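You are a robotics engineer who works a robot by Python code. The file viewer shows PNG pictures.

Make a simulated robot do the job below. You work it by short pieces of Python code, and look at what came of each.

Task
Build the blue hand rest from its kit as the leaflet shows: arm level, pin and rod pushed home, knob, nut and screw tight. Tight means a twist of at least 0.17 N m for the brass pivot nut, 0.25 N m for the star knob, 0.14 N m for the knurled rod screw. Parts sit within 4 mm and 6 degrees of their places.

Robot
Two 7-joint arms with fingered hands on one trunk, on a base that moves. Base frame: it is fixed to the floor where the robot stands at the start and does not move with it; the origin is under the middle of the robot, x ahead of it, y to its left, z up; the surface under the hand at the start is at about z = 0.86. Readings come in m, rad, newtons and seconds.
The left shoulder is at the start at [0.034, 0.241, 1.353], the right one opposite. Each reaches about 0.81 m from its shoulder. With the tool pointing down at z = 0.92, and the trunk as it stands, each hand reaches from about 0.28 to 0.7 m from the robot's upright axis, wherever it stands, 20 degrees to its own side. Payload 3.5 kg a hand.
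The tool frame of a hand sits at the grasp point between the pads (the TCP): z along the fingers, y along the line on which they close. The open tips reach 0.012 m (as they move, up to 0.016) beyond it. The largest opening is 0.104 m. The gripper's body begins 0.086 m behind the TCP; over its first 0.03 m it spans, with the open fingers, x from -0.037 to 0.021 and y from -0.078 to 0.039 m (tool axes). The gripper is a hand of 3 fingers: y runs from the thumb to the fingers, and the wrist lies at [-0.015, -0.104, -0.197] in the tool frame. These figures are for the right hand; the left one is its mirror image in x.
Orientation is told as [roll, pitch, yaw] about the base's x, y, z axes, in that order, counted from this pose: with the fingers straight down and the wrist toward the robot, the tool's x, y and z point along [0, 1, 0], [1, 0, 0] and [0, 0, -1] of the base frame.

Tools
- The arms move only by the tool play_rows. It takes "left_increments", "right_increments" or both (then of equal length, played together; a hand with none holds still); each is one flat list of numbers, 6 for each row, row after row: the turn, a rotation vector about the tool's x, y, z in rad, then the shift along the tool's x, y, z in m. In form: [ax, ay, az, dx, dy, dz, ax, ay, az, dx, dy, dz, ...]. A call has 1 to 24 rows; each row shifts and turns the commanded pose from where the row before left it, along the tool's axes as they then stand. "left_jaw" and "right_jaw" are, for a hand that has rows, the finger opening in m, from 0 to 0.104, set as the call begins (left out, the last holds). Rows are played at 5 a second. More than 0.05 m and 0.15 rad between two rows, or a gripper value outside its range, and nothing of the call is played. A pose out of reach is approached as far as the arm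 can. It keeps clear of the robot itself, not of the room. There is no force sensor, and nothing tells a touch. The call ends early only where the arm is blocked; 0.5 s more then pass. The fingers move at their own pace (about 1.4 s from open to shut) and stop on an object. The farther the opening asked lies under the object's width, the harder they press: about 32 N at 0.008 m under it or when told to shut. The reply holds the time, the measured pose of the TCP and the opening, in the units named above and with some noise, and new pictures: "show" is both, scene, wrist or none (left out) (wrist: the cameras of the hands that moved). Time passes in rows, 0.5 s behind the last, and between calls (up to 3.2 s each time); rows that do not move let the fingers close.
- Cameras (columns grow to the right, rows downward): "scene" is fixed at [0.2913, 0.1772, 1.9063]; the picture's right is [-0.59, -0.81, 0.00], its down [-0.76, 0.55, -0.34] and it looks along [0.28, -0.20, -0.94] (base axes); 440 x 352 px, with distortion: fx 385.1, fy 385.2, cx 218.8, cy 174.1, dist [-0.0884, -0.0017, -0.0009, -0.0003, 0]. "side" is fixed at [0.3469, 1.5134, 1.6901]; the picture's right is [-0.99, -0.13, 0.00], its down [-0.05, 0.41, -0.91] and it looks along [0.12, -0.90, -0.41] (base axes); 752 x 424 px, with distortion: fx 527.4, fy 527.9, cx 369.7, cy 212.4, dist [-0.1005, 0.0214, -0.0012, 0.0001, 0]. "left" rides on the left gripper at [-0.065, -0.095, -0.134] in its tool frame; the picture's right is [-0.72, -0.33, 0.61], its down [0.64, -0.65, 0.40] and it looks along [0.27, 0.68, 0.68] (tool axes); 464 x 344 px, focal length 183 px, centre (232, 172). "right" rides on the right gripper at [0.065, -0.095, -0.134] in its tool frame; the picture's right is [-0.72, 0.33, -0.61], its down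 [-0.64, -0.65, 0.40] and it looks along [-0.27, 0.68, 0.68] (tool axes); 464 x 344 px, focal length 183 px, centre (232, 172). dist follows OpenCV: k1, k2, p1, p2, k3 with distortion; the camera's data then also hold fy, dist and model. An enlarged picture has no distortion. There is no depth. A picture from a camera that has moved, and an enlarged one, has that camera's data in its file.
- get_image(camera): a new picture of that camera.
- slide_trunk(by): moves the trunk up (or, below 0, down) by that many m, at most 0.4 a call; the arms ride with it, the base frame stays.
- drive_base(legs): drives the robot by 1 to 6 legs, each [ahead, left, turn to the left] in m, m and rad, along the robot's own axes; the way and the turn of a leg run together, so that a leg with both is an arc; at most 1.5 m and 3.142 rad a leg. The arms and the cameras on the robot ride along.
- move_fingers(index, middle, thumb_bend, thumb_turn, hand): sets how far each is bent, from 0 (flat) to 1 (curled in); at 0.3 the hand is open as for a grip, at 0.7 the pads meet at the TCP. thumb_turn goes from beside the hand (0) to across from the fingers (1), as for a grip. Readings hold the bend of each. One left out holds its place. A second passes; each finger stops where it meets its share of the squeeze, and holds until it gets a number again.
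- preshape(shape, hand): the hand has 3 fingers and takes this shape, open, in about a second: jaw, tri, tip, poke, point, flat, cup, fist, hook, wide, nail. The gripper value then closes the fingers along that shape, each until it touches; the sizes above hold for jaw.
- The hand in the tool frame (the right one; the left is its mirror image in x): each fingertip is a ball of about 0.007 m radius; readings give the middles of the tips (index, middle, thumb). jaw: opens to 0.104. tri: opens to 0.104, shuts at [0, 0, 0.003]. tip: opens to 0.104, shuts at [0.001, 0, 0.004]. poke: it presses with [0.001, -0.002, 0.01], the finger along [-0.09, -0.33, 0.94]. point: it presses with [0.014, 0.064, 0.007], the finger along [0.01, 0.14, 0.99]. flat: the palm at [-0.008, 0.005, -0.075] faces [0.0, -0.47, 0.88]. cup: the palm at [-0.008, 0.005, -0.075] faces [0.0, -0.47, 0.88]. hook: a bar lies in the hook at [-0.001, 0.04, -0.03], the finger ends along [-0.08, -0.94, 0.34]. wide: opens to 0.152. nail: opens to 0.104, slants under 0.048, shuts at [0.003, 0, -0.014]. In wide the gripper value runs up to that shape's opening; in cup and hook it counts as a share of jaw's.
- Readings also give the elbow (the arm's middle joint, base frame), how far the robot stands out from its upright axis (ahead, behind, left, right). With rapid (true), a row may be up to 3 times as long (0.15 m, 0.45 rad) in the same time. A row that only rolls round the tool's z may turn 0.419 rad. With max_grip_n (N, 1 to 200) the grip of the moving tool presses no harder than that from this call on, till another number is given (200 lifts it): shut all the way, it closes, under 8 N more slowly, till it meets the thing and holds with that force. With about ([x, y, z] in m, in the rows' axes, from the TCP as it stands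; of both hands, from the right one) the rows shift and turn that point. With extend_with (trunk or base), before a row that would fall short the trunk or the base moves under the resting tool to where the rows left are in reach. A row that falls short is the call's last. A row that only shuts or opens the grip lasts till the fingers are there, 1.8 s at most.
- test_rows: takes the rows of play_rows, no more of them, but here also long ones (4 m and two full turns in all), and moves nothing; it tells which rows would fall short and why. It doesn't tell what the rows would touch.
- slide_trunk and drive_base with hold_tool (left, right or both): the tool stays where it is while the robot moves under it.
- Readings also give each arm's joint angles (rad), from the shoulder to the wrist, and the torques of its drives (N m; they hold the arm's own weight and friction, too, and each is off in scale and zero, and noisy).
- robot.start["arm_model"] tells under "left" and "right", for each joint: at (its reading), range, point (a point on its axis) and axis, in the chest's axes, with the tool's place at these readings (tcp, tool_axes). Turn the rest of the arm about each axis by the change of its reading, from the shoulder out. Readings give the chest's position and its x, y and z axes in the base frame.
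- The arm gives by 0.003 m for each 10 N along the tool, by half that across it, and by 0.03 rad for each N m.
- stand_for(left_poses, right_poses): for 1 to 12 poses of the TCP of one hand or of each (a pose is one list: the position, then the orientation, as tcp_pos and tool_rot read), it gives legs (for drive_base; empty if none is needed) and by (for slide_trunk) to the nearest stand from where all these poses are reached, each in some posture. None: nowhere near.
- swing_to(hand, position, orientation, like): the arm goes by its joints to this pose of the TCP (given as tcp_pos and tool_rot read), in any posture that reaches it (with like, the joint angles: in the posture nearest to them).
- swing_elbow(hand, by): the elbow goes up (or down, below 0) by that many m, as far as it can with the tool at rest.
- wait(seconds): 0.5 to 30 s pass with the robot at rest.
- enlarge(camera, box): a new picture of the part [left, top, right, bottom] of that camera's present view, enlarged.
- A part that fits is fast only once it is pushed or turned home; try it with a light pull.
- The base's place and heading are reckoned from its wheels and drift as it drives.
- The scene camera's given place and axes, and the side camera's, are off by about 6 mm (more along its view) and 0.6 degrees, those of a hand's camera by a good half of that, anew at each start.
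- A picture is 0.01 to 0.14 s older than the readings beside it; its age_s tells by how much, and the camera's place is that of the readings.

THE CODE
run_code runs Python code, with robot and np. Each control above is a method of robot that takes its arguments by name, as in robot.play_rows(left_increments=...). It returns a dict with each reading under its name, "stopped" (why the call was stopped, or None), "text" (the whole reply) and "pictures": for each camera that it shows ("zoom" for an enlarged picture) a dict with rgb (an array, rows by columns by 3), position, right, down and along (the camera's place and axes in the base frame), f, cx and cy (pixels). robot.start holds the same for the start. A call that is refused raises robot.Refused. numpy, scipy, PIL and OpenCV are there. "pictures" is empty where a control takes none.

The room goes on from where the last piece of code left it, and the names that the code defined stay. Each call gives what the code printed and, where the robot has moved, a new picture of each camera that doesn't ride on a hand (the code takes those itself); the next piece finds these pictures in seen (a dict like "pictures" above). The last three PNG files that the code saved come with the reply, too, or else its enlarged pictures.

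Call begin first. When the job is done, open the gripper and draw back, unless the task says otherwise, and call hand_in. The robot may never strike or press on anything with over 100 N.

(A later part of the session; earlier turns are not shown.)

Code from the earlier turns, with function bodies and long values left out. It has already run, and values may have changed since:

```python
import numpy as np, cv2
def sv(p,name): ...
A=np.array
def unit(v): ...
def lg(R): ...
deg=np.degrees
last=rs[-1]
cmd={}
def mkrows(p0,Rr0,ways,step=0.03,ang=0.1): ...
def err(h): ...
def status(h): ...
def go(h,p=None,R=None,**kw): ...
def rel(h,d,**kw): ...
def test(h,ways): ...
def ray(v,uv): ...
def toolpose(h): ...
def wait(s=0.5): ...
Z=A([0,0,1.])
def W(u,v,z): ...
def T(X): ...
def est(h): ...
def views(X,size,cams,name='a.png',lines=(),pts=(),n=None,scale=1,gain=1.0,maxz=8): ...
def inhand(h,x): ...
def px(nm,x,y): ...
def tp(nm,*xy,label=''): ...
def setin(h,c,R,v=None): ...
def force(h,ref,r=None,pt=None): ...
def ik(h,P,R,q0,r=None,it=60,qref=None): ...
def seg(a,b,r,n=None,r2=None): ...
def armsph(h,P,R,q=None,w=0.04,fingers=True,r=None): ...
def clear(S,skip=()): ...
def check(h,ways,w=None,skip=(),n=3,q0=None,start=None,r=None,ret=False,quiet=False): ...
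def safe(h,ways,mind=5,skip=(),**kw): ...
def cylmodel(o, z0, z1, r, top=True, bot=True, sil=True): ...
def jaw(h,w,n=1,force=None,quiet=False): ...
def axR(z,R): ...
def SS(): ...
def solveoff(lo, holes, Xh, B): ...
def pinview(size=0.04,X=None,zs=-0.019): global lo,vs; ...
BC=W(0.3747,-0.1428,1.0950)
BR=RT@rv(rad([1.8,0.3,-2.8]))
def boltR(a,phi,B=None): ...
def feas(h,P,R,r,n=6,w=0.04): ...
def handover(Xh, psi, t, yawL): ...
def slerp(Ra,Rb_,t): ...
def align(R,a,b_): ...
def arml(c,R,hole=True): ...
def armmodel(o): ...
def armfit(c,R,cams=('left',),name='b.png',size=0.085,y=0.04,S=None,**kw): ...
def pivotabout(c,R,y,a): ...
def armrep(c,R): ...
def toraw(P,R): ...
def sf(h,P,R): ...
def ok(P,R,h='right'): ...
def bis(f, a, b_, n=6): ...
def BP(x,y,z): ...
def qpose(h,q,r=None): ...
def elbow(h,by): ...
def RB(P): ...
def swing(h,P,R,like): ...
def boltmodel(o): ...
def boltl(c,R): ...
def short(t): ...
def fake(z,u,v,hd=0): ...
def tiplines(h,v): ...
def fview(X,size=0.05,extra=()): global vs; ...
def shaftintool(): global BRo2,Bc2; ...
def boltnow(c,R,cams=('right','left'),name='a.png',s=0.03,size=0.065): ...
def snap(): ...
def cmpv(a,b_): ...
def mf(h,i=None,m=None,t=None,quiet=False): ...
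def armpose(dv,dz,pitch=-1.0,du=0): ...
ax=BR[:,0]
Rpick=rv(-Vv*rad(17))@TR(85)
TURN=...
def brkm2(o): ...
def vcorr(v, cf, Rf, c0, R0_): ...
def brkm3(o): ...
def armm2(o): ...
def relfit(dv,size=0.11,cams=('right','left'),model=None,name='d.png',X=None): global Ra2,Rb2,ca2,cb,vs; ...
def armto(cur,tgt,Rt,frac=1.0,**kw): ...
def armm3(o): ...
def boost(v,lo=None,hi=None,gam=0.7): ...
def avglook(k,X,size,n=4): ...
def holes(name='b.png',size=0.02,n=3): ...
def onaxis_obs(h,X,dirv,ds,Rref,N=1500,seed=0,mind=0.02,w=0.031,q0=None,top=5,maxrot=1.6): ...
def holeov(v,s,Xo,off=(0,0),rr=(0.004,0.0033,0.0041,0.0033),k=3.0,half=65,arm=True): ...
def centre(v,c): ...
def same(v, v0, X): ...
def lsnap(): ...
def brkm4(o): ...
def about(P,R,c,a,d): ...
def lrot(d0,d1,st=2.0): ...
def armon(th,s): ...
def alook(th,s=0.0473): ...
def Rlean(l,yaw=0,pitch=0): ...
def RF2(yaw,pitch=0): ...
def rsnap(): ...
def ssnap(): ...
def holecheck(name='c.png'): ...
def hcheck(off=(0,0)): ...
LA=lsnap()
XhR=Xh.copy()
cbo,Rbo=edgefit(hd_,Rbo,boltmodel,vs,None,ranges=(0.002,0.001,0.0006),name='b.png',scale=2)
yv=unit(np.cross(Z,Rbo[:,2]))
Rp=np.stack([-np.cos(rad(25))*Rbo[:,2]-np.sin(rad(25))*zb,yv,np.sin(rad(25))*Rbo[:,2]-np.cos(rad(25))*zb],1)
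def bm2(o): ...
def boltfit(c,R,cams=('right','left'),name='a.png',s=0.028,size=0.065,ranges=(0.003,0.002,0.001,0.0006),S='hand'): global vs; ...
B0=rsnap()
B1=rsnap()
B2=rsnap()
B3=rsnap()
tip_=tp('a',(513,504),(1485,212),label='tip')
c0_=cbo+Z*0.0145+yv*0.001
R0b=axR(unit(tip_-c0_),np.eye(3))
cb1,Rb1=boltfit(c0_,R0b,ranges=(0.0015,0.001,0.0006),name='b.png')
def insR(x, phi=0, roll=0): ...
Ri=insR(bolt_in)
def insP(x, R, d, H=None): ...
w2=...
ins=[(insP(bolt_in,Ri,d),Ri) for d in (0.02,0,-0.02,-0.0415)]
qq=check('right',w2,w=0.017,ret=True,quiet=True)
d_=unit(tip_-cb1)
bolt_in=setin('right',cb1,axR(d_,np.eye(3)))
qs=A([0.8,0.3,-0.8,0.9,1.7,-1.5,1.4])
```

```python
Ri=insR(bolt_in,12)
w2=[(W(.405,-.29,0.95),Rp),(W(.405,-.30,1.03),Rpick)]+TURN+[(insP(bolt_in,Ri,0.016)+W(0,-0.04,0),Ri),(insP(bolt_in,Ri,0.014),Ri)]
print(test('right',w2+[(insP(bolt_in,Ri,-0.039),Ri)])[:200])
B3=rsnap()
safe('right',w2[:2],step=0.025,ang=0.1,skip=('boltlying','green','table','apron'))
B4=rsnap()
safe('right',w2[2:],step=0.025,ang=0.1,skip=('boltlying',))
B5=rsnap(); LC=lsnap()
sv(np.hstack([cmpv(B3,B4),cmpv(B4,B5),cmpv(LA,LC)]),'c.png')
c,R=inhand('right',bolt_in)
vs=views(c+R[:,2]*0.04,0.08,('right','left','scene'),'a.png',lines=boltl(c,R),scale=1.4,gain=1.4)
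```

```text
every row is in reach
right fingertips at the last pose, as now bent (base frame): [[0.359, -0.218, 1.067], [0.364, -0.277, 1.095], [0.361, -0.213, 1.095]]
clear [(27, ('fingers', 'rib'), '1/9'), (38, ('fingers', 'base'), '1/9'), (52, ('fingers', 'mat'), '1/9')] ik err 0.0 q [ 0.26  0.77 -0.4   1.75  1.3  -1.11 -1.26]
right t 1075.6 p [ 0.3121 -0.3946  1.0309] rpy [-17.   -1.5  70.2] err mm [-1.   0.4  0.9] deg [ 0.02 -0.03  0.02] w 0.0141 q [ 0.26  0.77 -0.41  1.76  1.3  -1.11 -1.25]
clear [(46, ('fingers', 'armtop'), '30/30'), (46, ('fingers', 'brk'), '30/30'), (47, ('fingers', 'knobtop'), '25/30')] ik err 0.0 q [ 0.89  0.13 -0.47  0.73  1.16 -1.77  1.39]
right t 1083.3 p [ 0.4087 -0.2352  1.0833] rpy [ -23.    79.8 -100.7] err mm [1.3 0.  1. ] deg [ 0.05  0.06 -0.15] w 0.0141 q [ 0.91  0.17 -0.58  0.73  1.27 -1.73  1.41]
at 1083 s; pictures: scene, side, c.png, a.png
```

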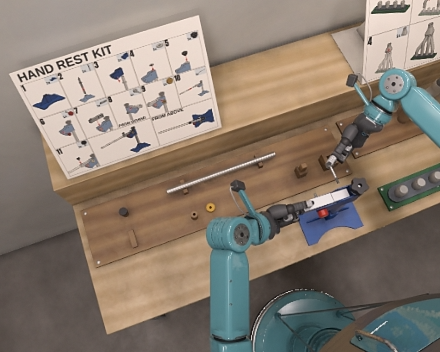

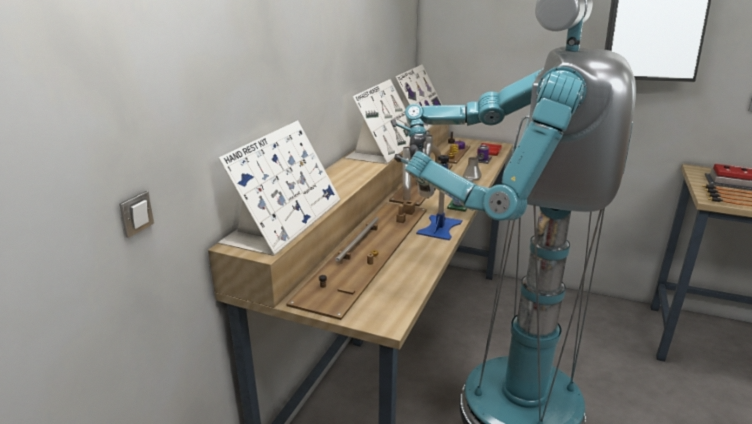

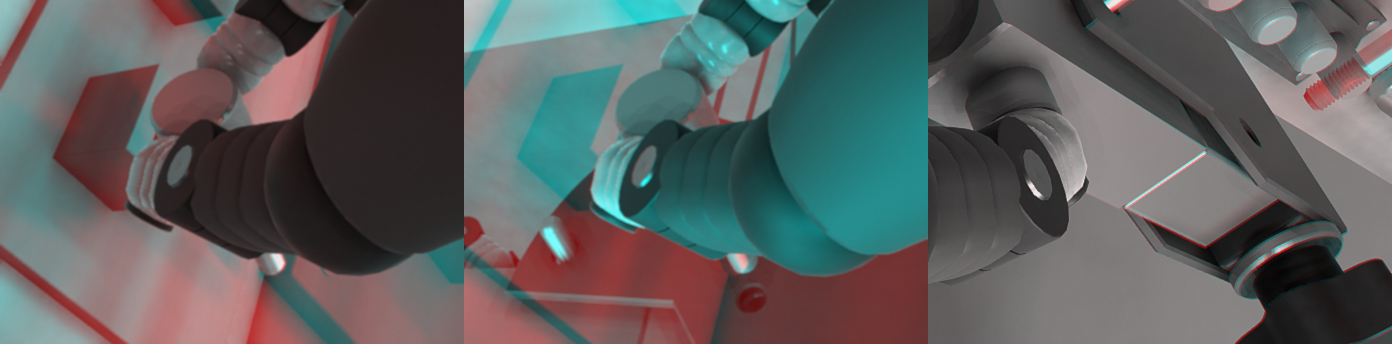

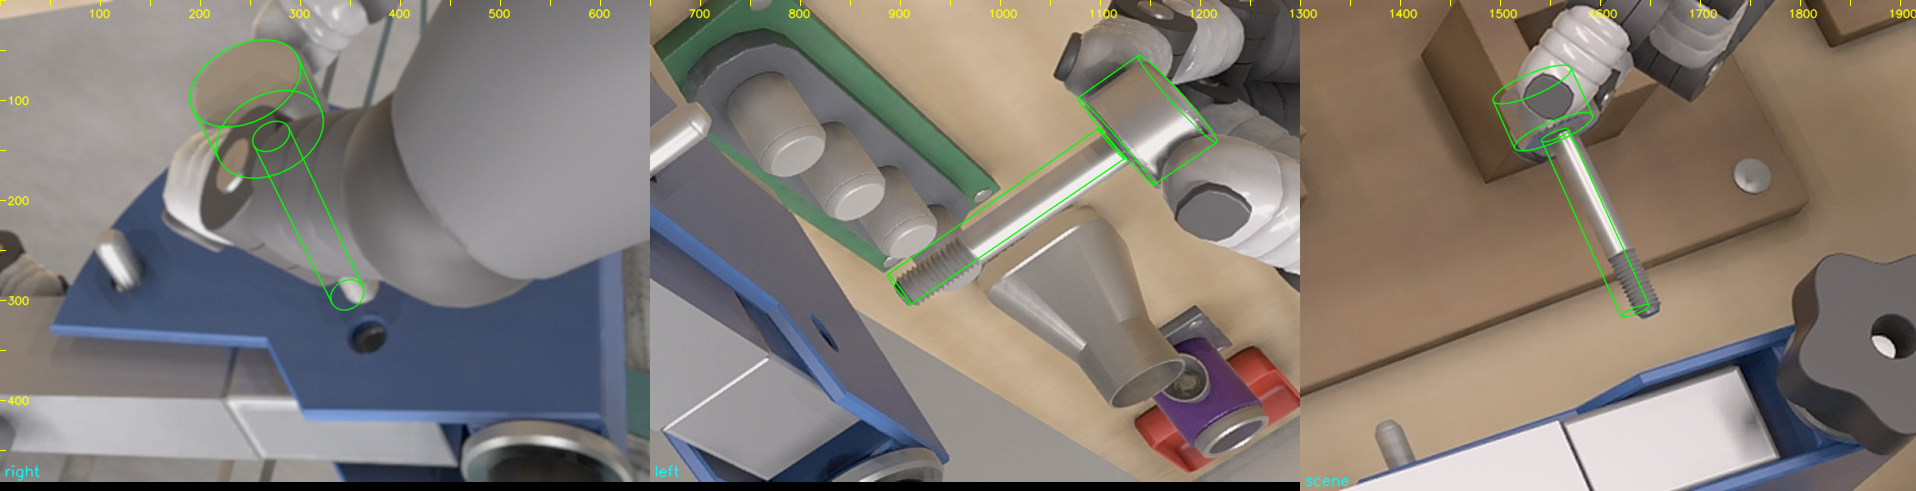

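```python
def bm3(o): return cylmodel(o,0.0008,0.0122,0.0087)+cylmodel(o,0.016,0.041,0.00285,top=False,bot=False)+cylmodel(o,0.043,0.052,0.003,top=False,bot=False)
bm2=bm3
c,R=inhand('right',bolt_in)
c,R=boltfit(c,axR(unit(R[:,2]*0.055-BR[:,1]*0.002),R),cams=('right','left','scene'),ranges=(0.002,0.0012,0.0007,0.0005),name='b.png',size=0.07)
print('dir in bracket',(BR.T@R[:,2]).round(4),'tip rel hole',(BR.T@(c+R[:,2]*0.0545-XhR)*1000).round(1))
hv2=views(XhR+ax*0.007,0.035,('right','left'),'a.png',scale=2,gain=1.5)
```

```text
1083.3 w 0.0141 s6 in tool [0.3 0.4 3.9] tip [-42.1  -0.3  27.4] dir [-0.874 -0.015  0.485] head z 1.0829
dir in bracket [-0.9998 -0.0196 -0.0099] tip rel hole [15.3 -2.   1.7]
at 1083 s; pictures: b.png, a.png
```

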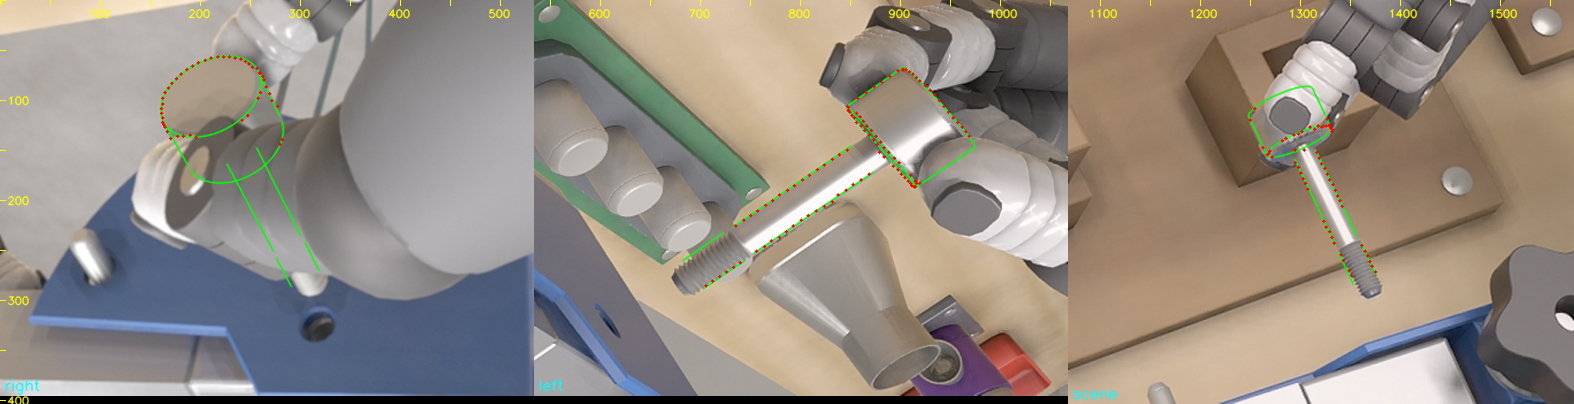

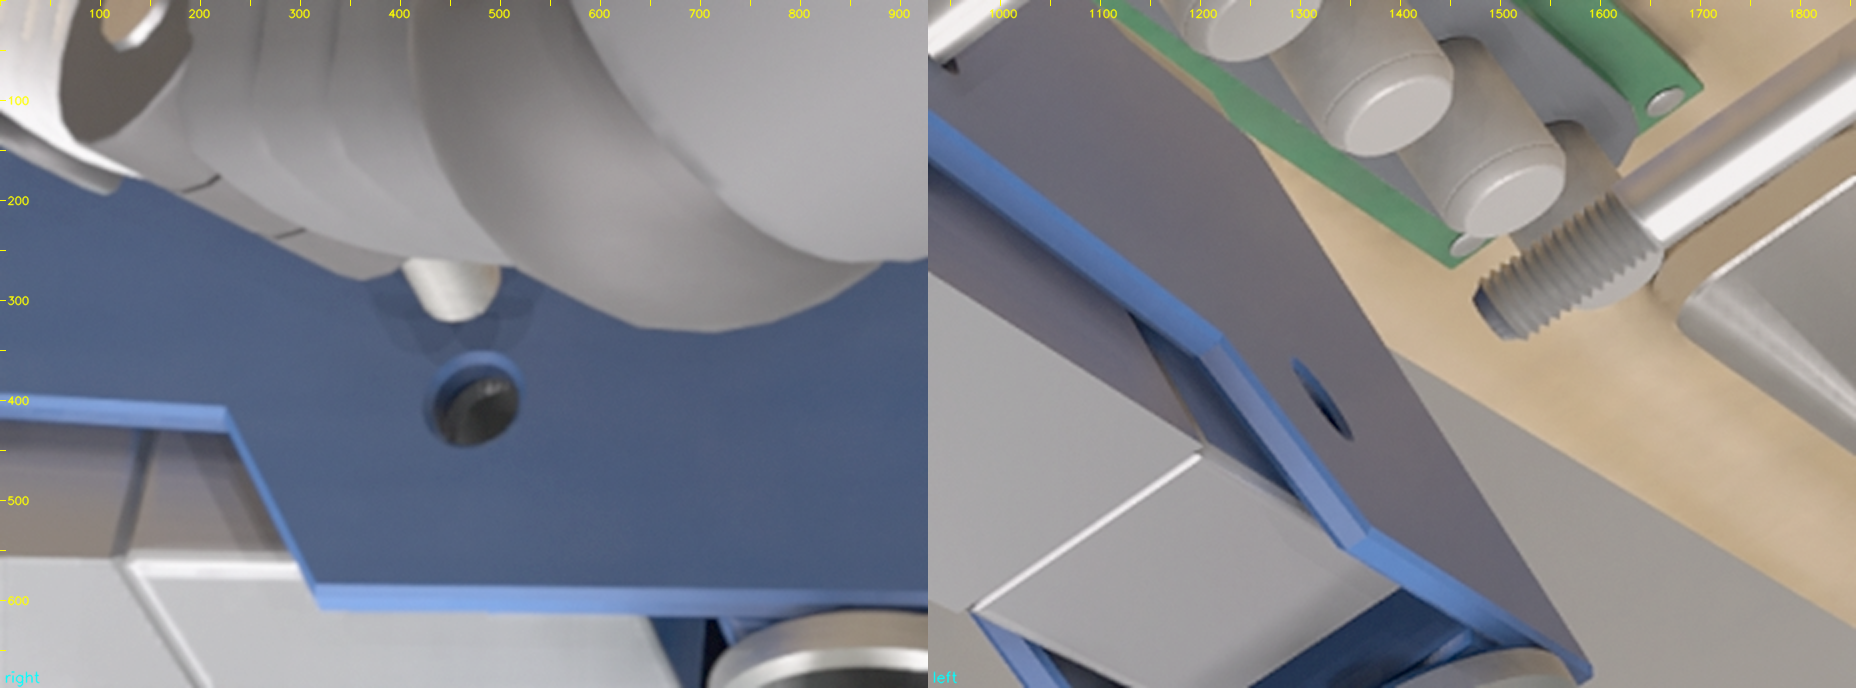

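```python
Hh=tp('a',(474,398),(1324,399),label='hole'); Tt=tp('a',(455,297),(1490,313),label='tip')
print('tip rel hole',(BR.T@(Tt-Hh)*1000).round(2),'hole vs XhR',(BR.T@(Hh-XhR)*1000).round(2),'fit tip vs tri',(BR.T@(c+R[:,2]*0.0545-Tt)*1000).round(2))
v=avglook('right',Hh,0.02,3); v=dict(v,o=hv2['right']['o'],R=hv2['right']['R'])
vv,uv=px('a',474,398); oo,d=ray(vv,uv); Xr=oo+d*((Hh-oo)@ax)/(d@ax)
sv(holeov(v,1,Xr,k=6,half=40),'c.png')
```

```text
hole [ 0.391  -0.113   1.0816] [0.29, 0.29]
tip [ 0.405  -0.1164  1.0824] [0.05, 0.05]
tip rel hole [14.19 -2.71  0.97] hole vs XhR [0.6  0.56 0.5 ] fit tip vs tri [0.5  0.15 0.19]
at 1083 s; pictures: c.png
```

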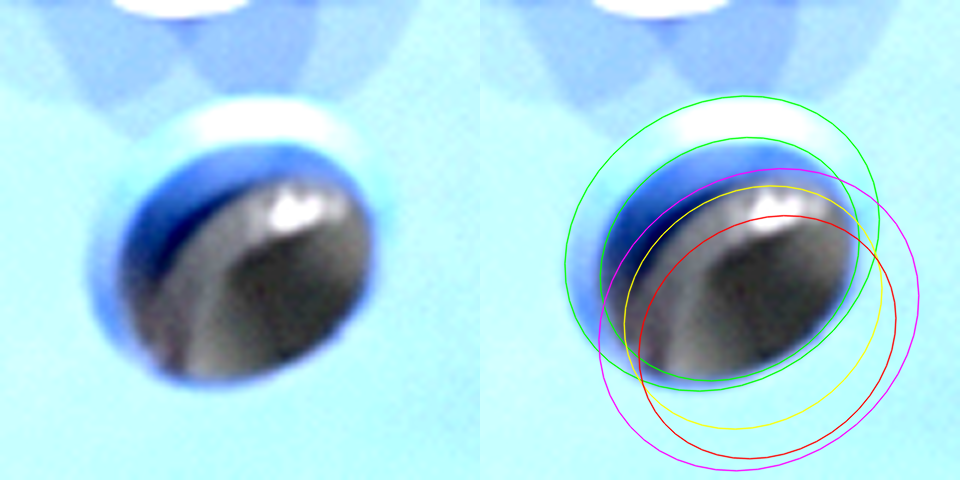

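```python
rel('left',BR@A([0,0.0007,0.0001]),quiet=True)
D=align(np.eye(3),R[:,2],-ax); P,Q=cmd['right']
go('right',Hh+ax*0.005+D@(P-Tt),D@Q,step=0.004,quiet=True); wait(0.5)
hv2=views(Hh+ax*0.003,0.025,('right','left'),'a.png',scale=2,gain=1.5)
```

```text
at 1085 s; pictures: scene, side, a.png
```

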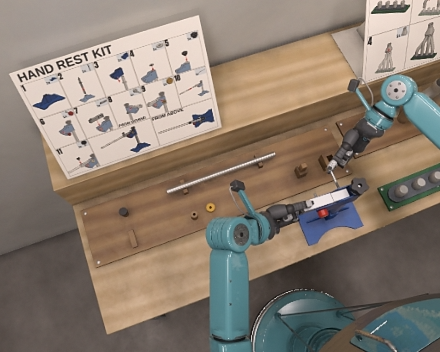

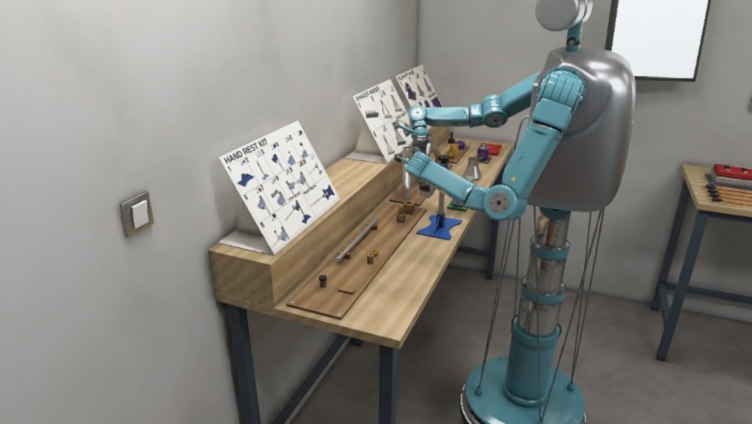

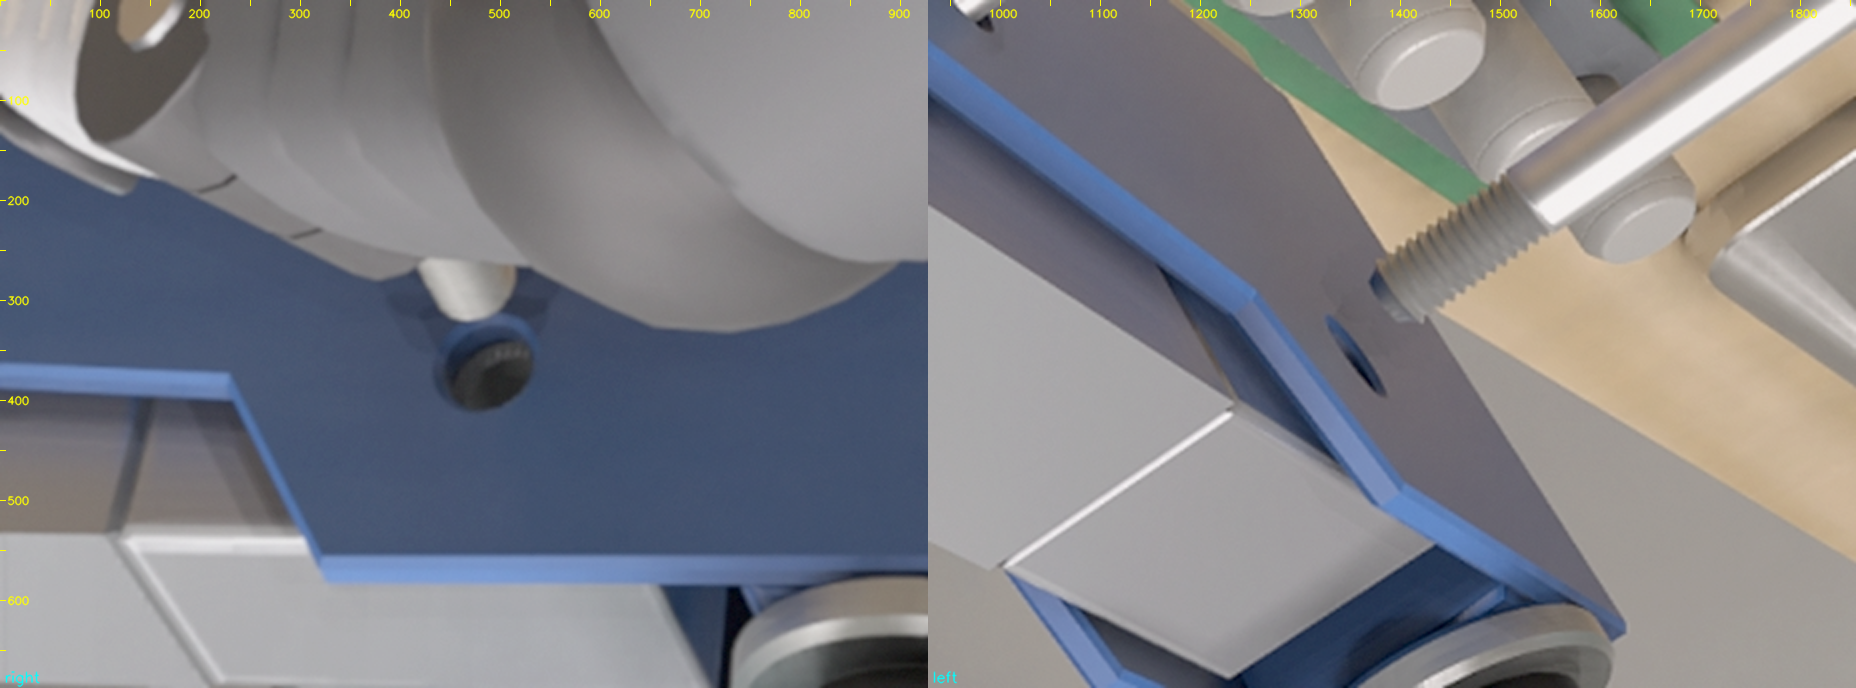

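```python
Hh=tp('a',(487,362),(1356,355),label='hole'); Tt=tp('a',(471,297),(1387,297),label='tip')
print('tip rel hole',(BR.T@(Tt-Hh)*1000).round(2))
v=avglook('right',Hh,0.02,3); v=dict(v,o=hv2['right']['o'],R=hv2['right']['R'])
vv,uv=px('a',487,362); oo,d=ray(vv,uv); Xr=oo+d*((Hh-oo)@ax)/(d@ax)
sv(holeov(v,1,Xr,k=6,half=40),'c.png'); status('right')
```

```text
hole [ 0.3908 -0.1131  1.0812] [0.17, 0.17]
tip [ 0.3954 -0.1132  1.0789] [0.06, 0.06]
tip rel hole [ 4.57  0.05 -2.32]
right t 1085.2 p [ 0.3991 -0.2313  1.0789] rpy [ -24.9   80.  -103.6] err mm [-0.  -0.6 -2.1] deg [ 0.1  -0.23 -0.05] w 0.0141 q [ 0.86  0.22 -0.62  0.84  1.34 -1.71  1.48]
at 1085 s; pictures: c.png
```

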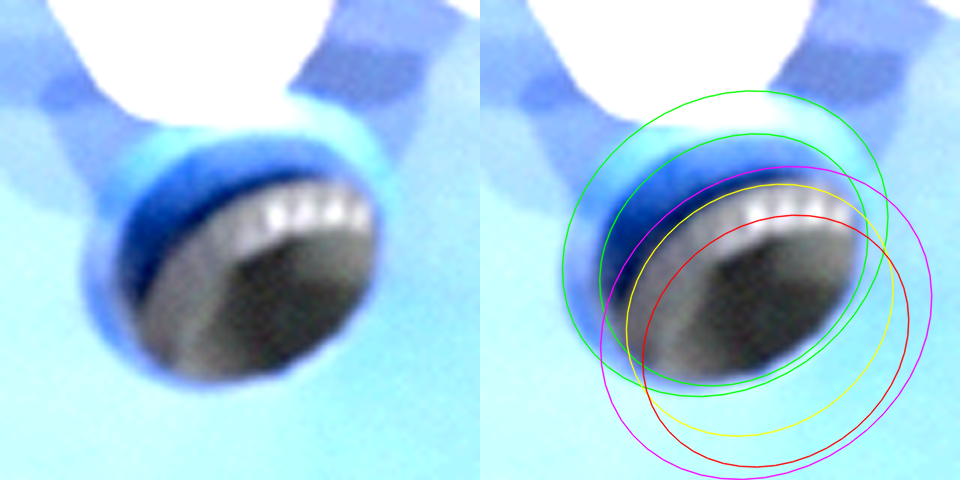

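```python
rel('right',BR@A([-0.002,0,0.0022]),step=0.002,quiet=True); wait(0.5); status('right')
hv2=views(Hh+ax*0.003,0.025,('right','left'),'a.png',scale=2,gain=1.5)
```

```text
right t 1086.4 p [ 0.3973 -0.2306  1.0816] rpy [ -24.7   80.  -103.6] err mm [ 0.1 -0.5 -1.6] deg [ 0.15 -0.27 -0.16] w 0.0141 q [ 0.86  0.22 -0.62  0.87  1.34 -1.71  1.5 ]
at 1086 s; pictures: scene, side, a.png
```

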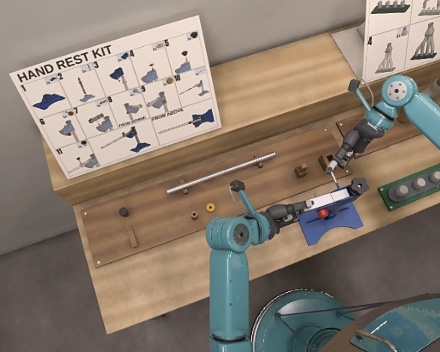

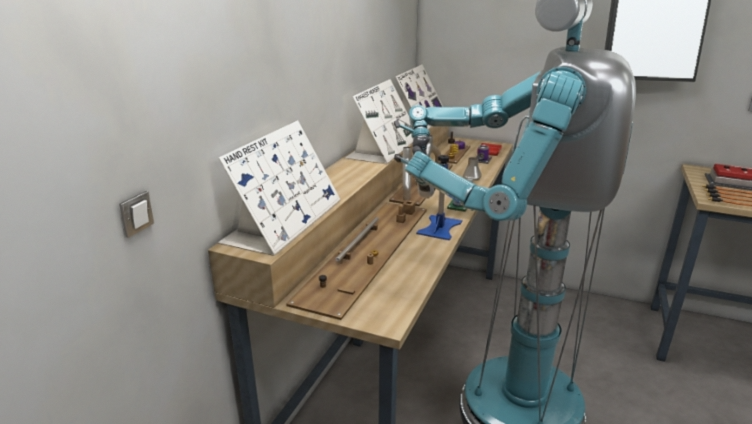

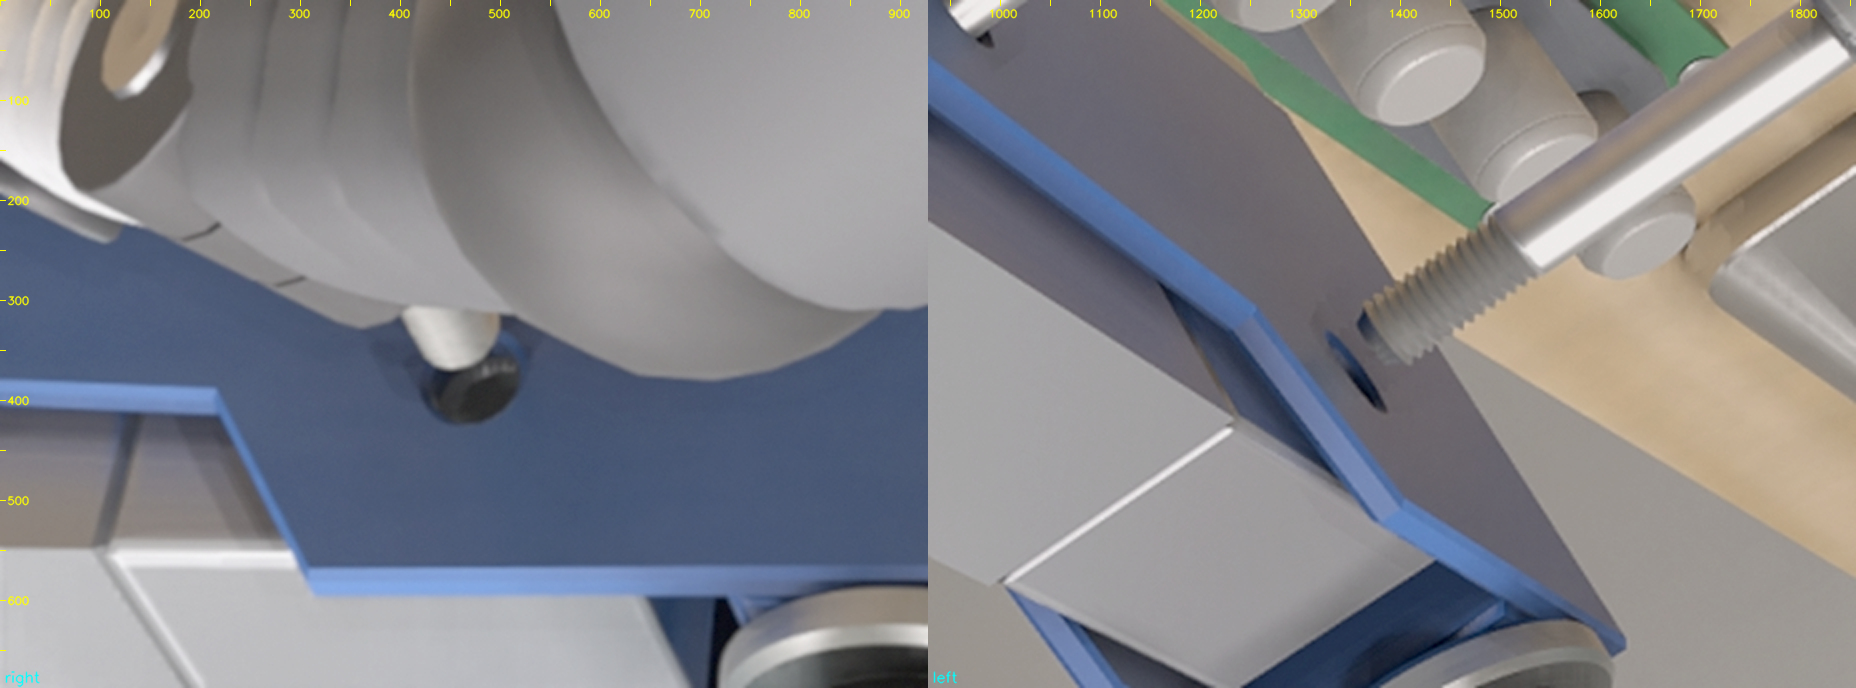

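```python
Hh=tp('a',(471,376),(1356,371),label='hole'); Tt=tp('a',(455,346),(1373,338),label='tip')
e=BR.T@(Tt-Hh); print('tip rel hole',(e*1000).round(2))
assert np.abs(e[1:]).max()<0.0015
rel('right',BR@A([0,-e[1],-e[2]]),quiet=True); refR=wait(0.5); refL=last; dep=-e[0]
def feed(n,st=0.002,lim=5):
    global dep
    for i in range(n):
        rel('right',-ax*st,step=0.001,quiet=True); dep+=st; F=force('right',refR); print(round(dep*1000,1),'F',F.round(1),'L',force('left',refL).round(1),err('right')[0].round(1))
        if F[0]<-lim: return
feed(6)
hv2=views(Hh+ax*0.01,0.06,('right','left','scene'),'a.png',scale=1.4,gain=1.5); LD=lsnap(); sv(cmpv(LC,LD),'c.png')
```

```text
hole [ 0.3906 -0.1131  1.0813] [0.09, 0.09]
tip [ 0.3932 -0.1126  1.0803] [0.12, 0.12]
tip rel hole [ 2.56  0.56 -1.  ]
-0.6 F [-0.1 -0.6  0.4] L [-0.   0.1 -0. ] [ 0.  -0.5 -1.1]
1.4 F [ 0.  -0.3  0.2] L [-0.1  0.   0.3] [-0.2 -1.  -1.3]
3.4 F [ 0.3 -0.2  0.1] L [-0.1 -0.2  0.1] [-0.2 -1.4 -2. ]
5.4 F [ 0.2 -0.4  0.1] L [-0.  0.  0.] [-0.2 -1.6 -1.8]
7.4 F [-0.2 -0.3  0.3] L [-0.2 -0.1 -0.1] [-0.9 -1.2 -0.3]
9.4 F [ 0.5  0.  -0.1] L [-0.1  0.  -0.1] [-0.8 -0.9 -1.6]
at 1093 s; pictures: scene, side, a.png, c.png
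```

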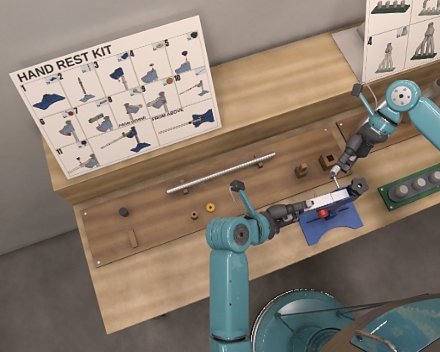

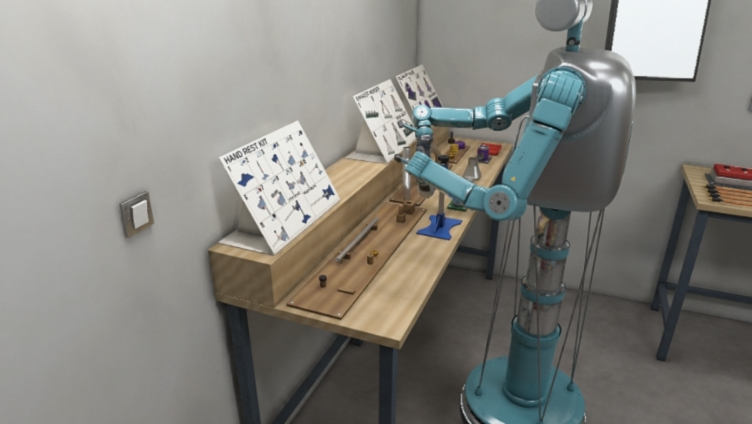

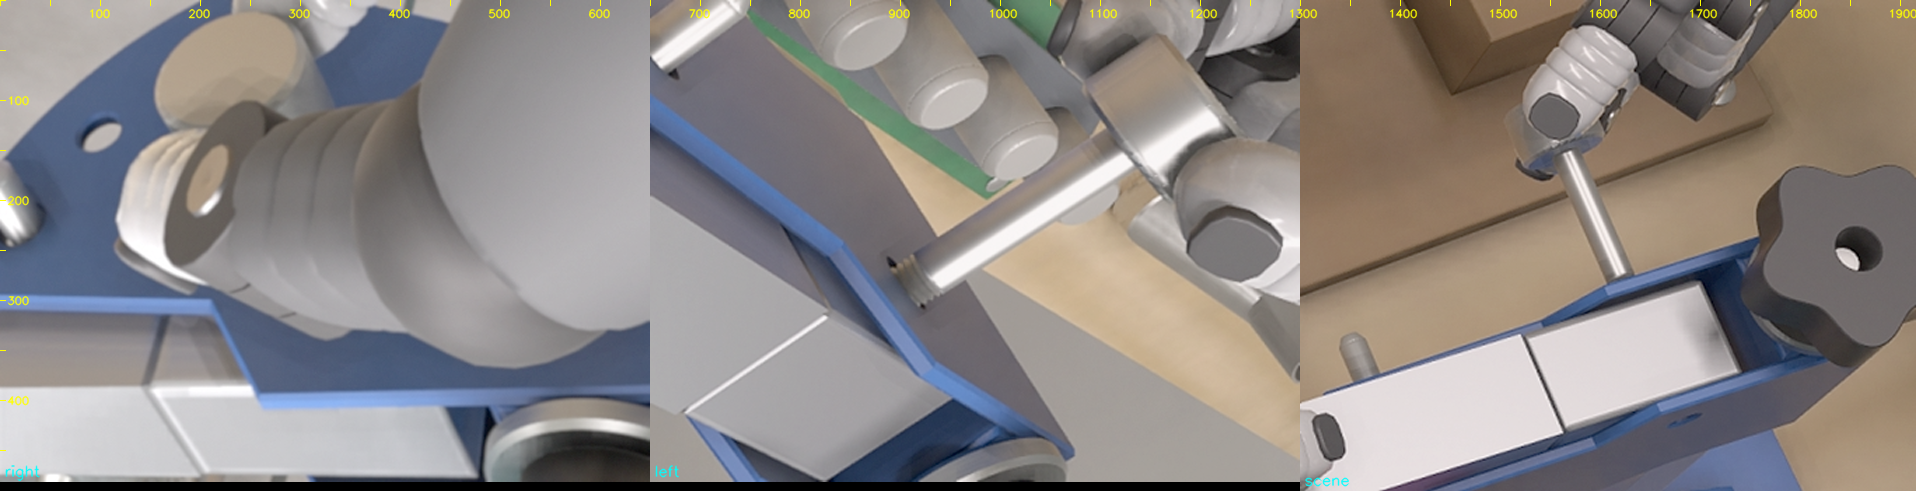

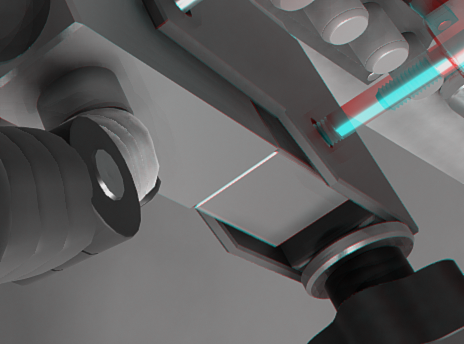

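```python
feed(12,lim=4)
hv2=views(Hh-ax*0.005,0.07,('right','left','scene'),'a.png',scale=1.4,gain=1.5); LD=lsnap(); sv(cmpv(LC,LD),'c.png')
```

```text
11.4 F [ 0.1 -0.2  0.2] L [-0.2  0.1 -0.4] [-0.  -2.2 -0.2]
13.4 F [ 0.1 -0.1  0.1] L [-0.   0.  -0.5] [ 0.2  0.5 -0.4]
15.4 F [ 0.2 -0.3  0.3] L [-0.2 -0.1 -0.5] [-0.2 -1.7 -0.8]
17.4 F [ 0.3 -0.1 -0.1] L [ 0.2 -0.5 -0.9] [-0.6 -1.4 -1.6]
19.4 F [ 0.3 -0.1 -0. ] L [-0.2  0.1 -0.6] [-0.8 -1.7 -1.5]
21.4 F [0.3 0.2 0.4] L [ 0.2 -0.9 -0.8] [-0.1 -0.5  0.3]
23.4 F [ 0.2 -0.2  0.4] L [-0.1 -0.2 -0.6] [ 0.2  0.7 -0.2]
25.4 F [ 0.2 -0.1  0.1] L [-0.2 -0.3 -0.5] [-1.8  0.6 -1.7]
27.4 F [ 0.5 -0.1 -0.5] L [-0.1 -0.3 -0.7] [ 0.3  0.1 -2.4]
29.4 F [ 0.4  0.1 -0.2] L [-0.  -0.1 -0.5] [-0.  -1.1 -1.9]
31.4 F [ 0.4 -0.  -0.2] L [-0.2 -0.4 -0.6] [ 0.3  0.5 -1.4]
33.4 F [ 0.3  0.9 -0.8] L [-0.  -0.3 -1. ] [-0.4 -0.6 -1.5]
at 1105 s; pictures: scene, side, a.png, c.png
```

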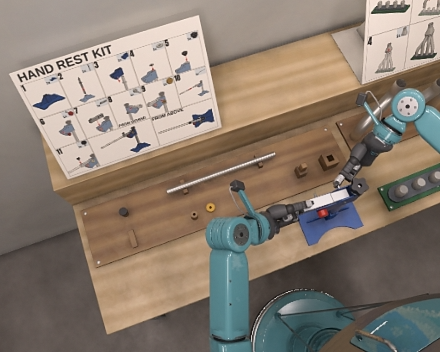

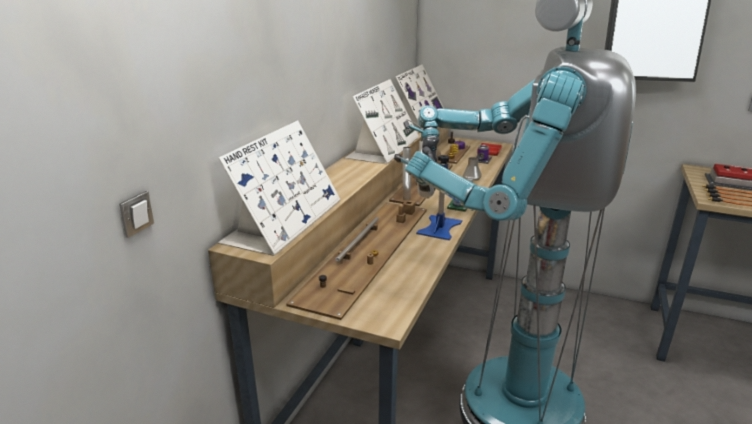

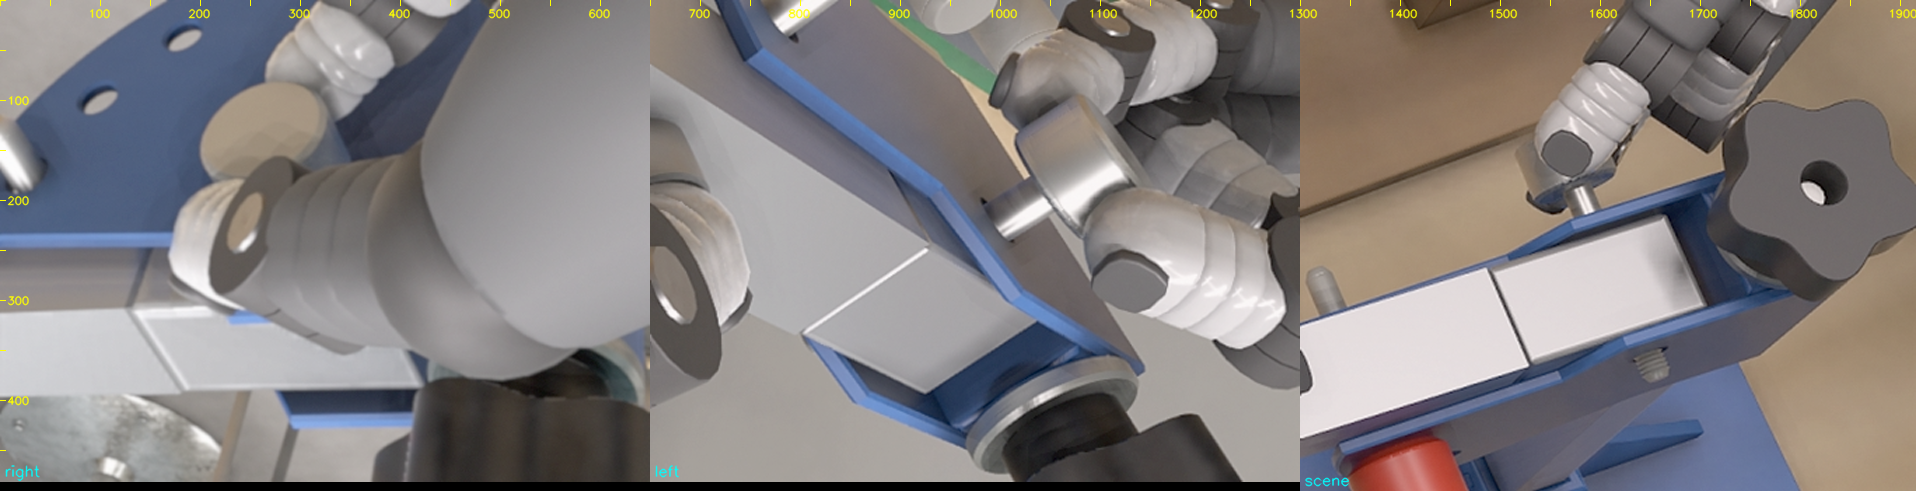

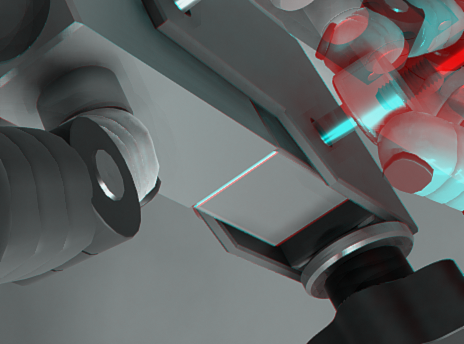

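```python
feed(3,lim=3); feed(3,st=0.001,lim=2.5)
hv2=views(Hh-ax*0.005,0.07,('right','left','scene'),'a.png',scale=1.4,gain=1.5); LD=lsnap(); sv(cmpv(LC,LD),'c.png')
```

```text
35.4 F [ 0.3 -0.2 -0.3] L [-0.1 -0.  -0.8] [-1.1 -0.5 -2.1]
37.4 F [-0.   0.2  0.2] L [ 0.  -0.4 -0.6] [-0.5 -0.3 -0.8]
39.4 F [ 0.4  0.3 -0.9] L [-0.3  0.2 -0.4] [-1.1  0.  -2.6]
40.4 F [ 0.  -0.2 -0.3] L [-0.1 -0.4 -0.8] [-0.9  0.4 -2.6]
41.4 F [-1.6  0.6 -0.4] L [ 0.3 -0.3 -0.7] [-0.4  0.4 -2.6]
42.4 F [-3.5  0.8 -0.1] L [ 0.9 -0.3 -0.9] [-0.9  0.1 -1.8]
at 1108 s; pictures: scene, side, a.png, c.png
```

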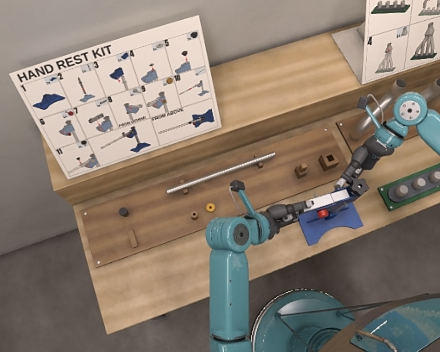

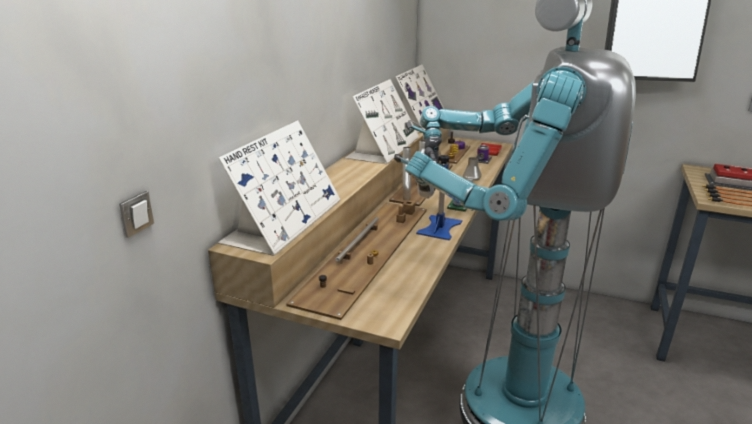

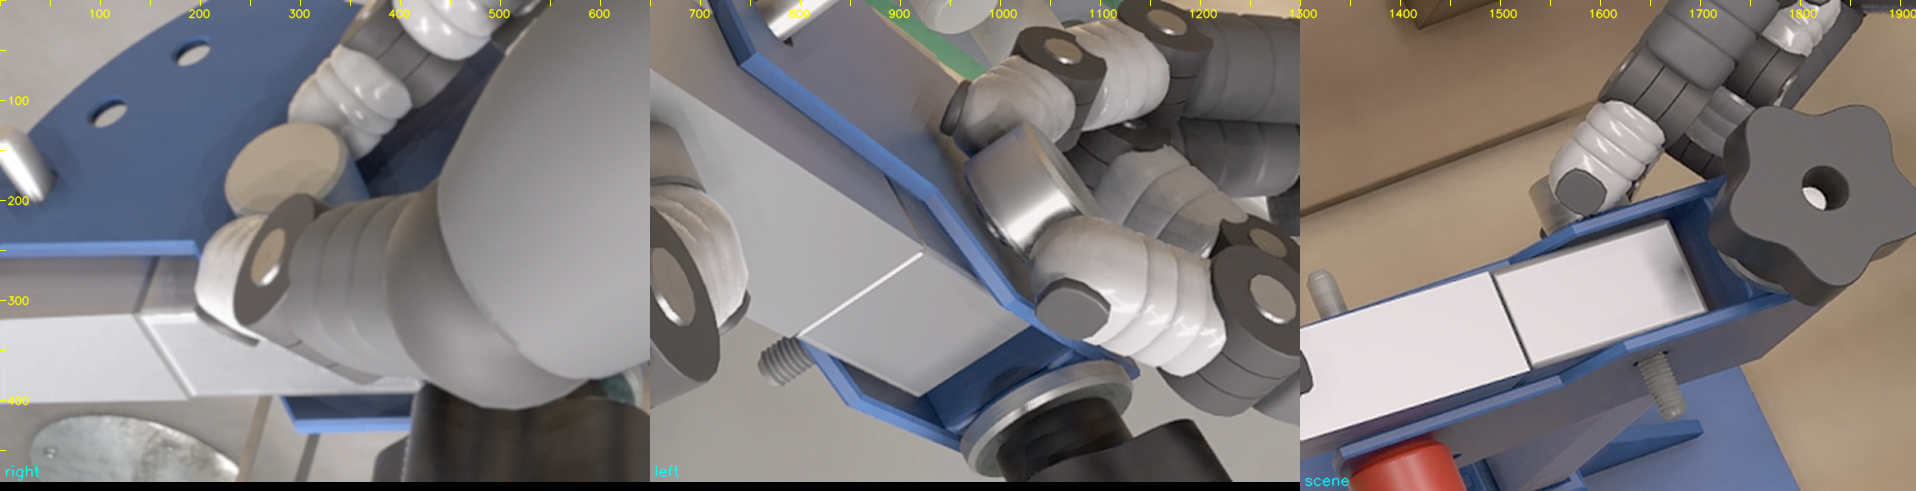

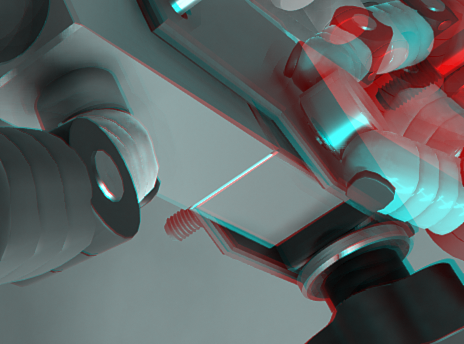

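```python
rel('right',ax*0.0014,step=0.001,quiet=True); print(force('right',refR).round(1))
mf('left',t=0.56); jaw('left',0.046,n=2)
rel('left',-cmd['left'][1][:,2]*0.05,step=0.012)
c_,R_=armon(-1.5,0.0535)
vs=views(BC+BR@A([0,0.06,-0.015]),0.12,('left','scene'),'a.png',lines=arml(c_,R_),scale=2,gain=1.4)
z1=robot.enlarge(camera='scene',box=[40,105,220,175])['pictures']['zoom']['rgb']; sv(cv2.resize(z1,None,fx=3,fy=3,interpolation=cv2.INTER_CUBIC),'b.png')
```

```text
[-1.8  0.1  0.7]
left cmd off record by mm [1.3 0.3 0.3] deg [ 0.   -0.    0.03]
left {'thumb_bend': 0.56} -> fingers 0.0268 [0.57, 1.0, 0.57, 1.0] [[0.8, 22.6, 3.6], [9.2, -3.3, -57.0], [0.5, -19.1, 1.6]]
left tip w 0.0442 tips [[0.2, 30.2, 4.3], [9.0, -3.9, -48.2], [0.1, -30.0, 2.7]] [0.52, 0.93, 0.52, 1.0]
left cmd off record by mm [-0.8 -0.4  0.4] deg [-0.    0.   -0.01]
left t 1112.2 p [ 0.371  -0.0754  1.0841] rpy [ 133.9   89.7 -150.9] err mm [-1.9 -0.6 -0.9] deg [-0.12  0.08 -0.06] w 0.0449 q [ 0.23  0.38 -0.26  1.67  1.32 -1.48  1.9 ]
at 1112 s; pictures: scene, side, a.png, b.png
```

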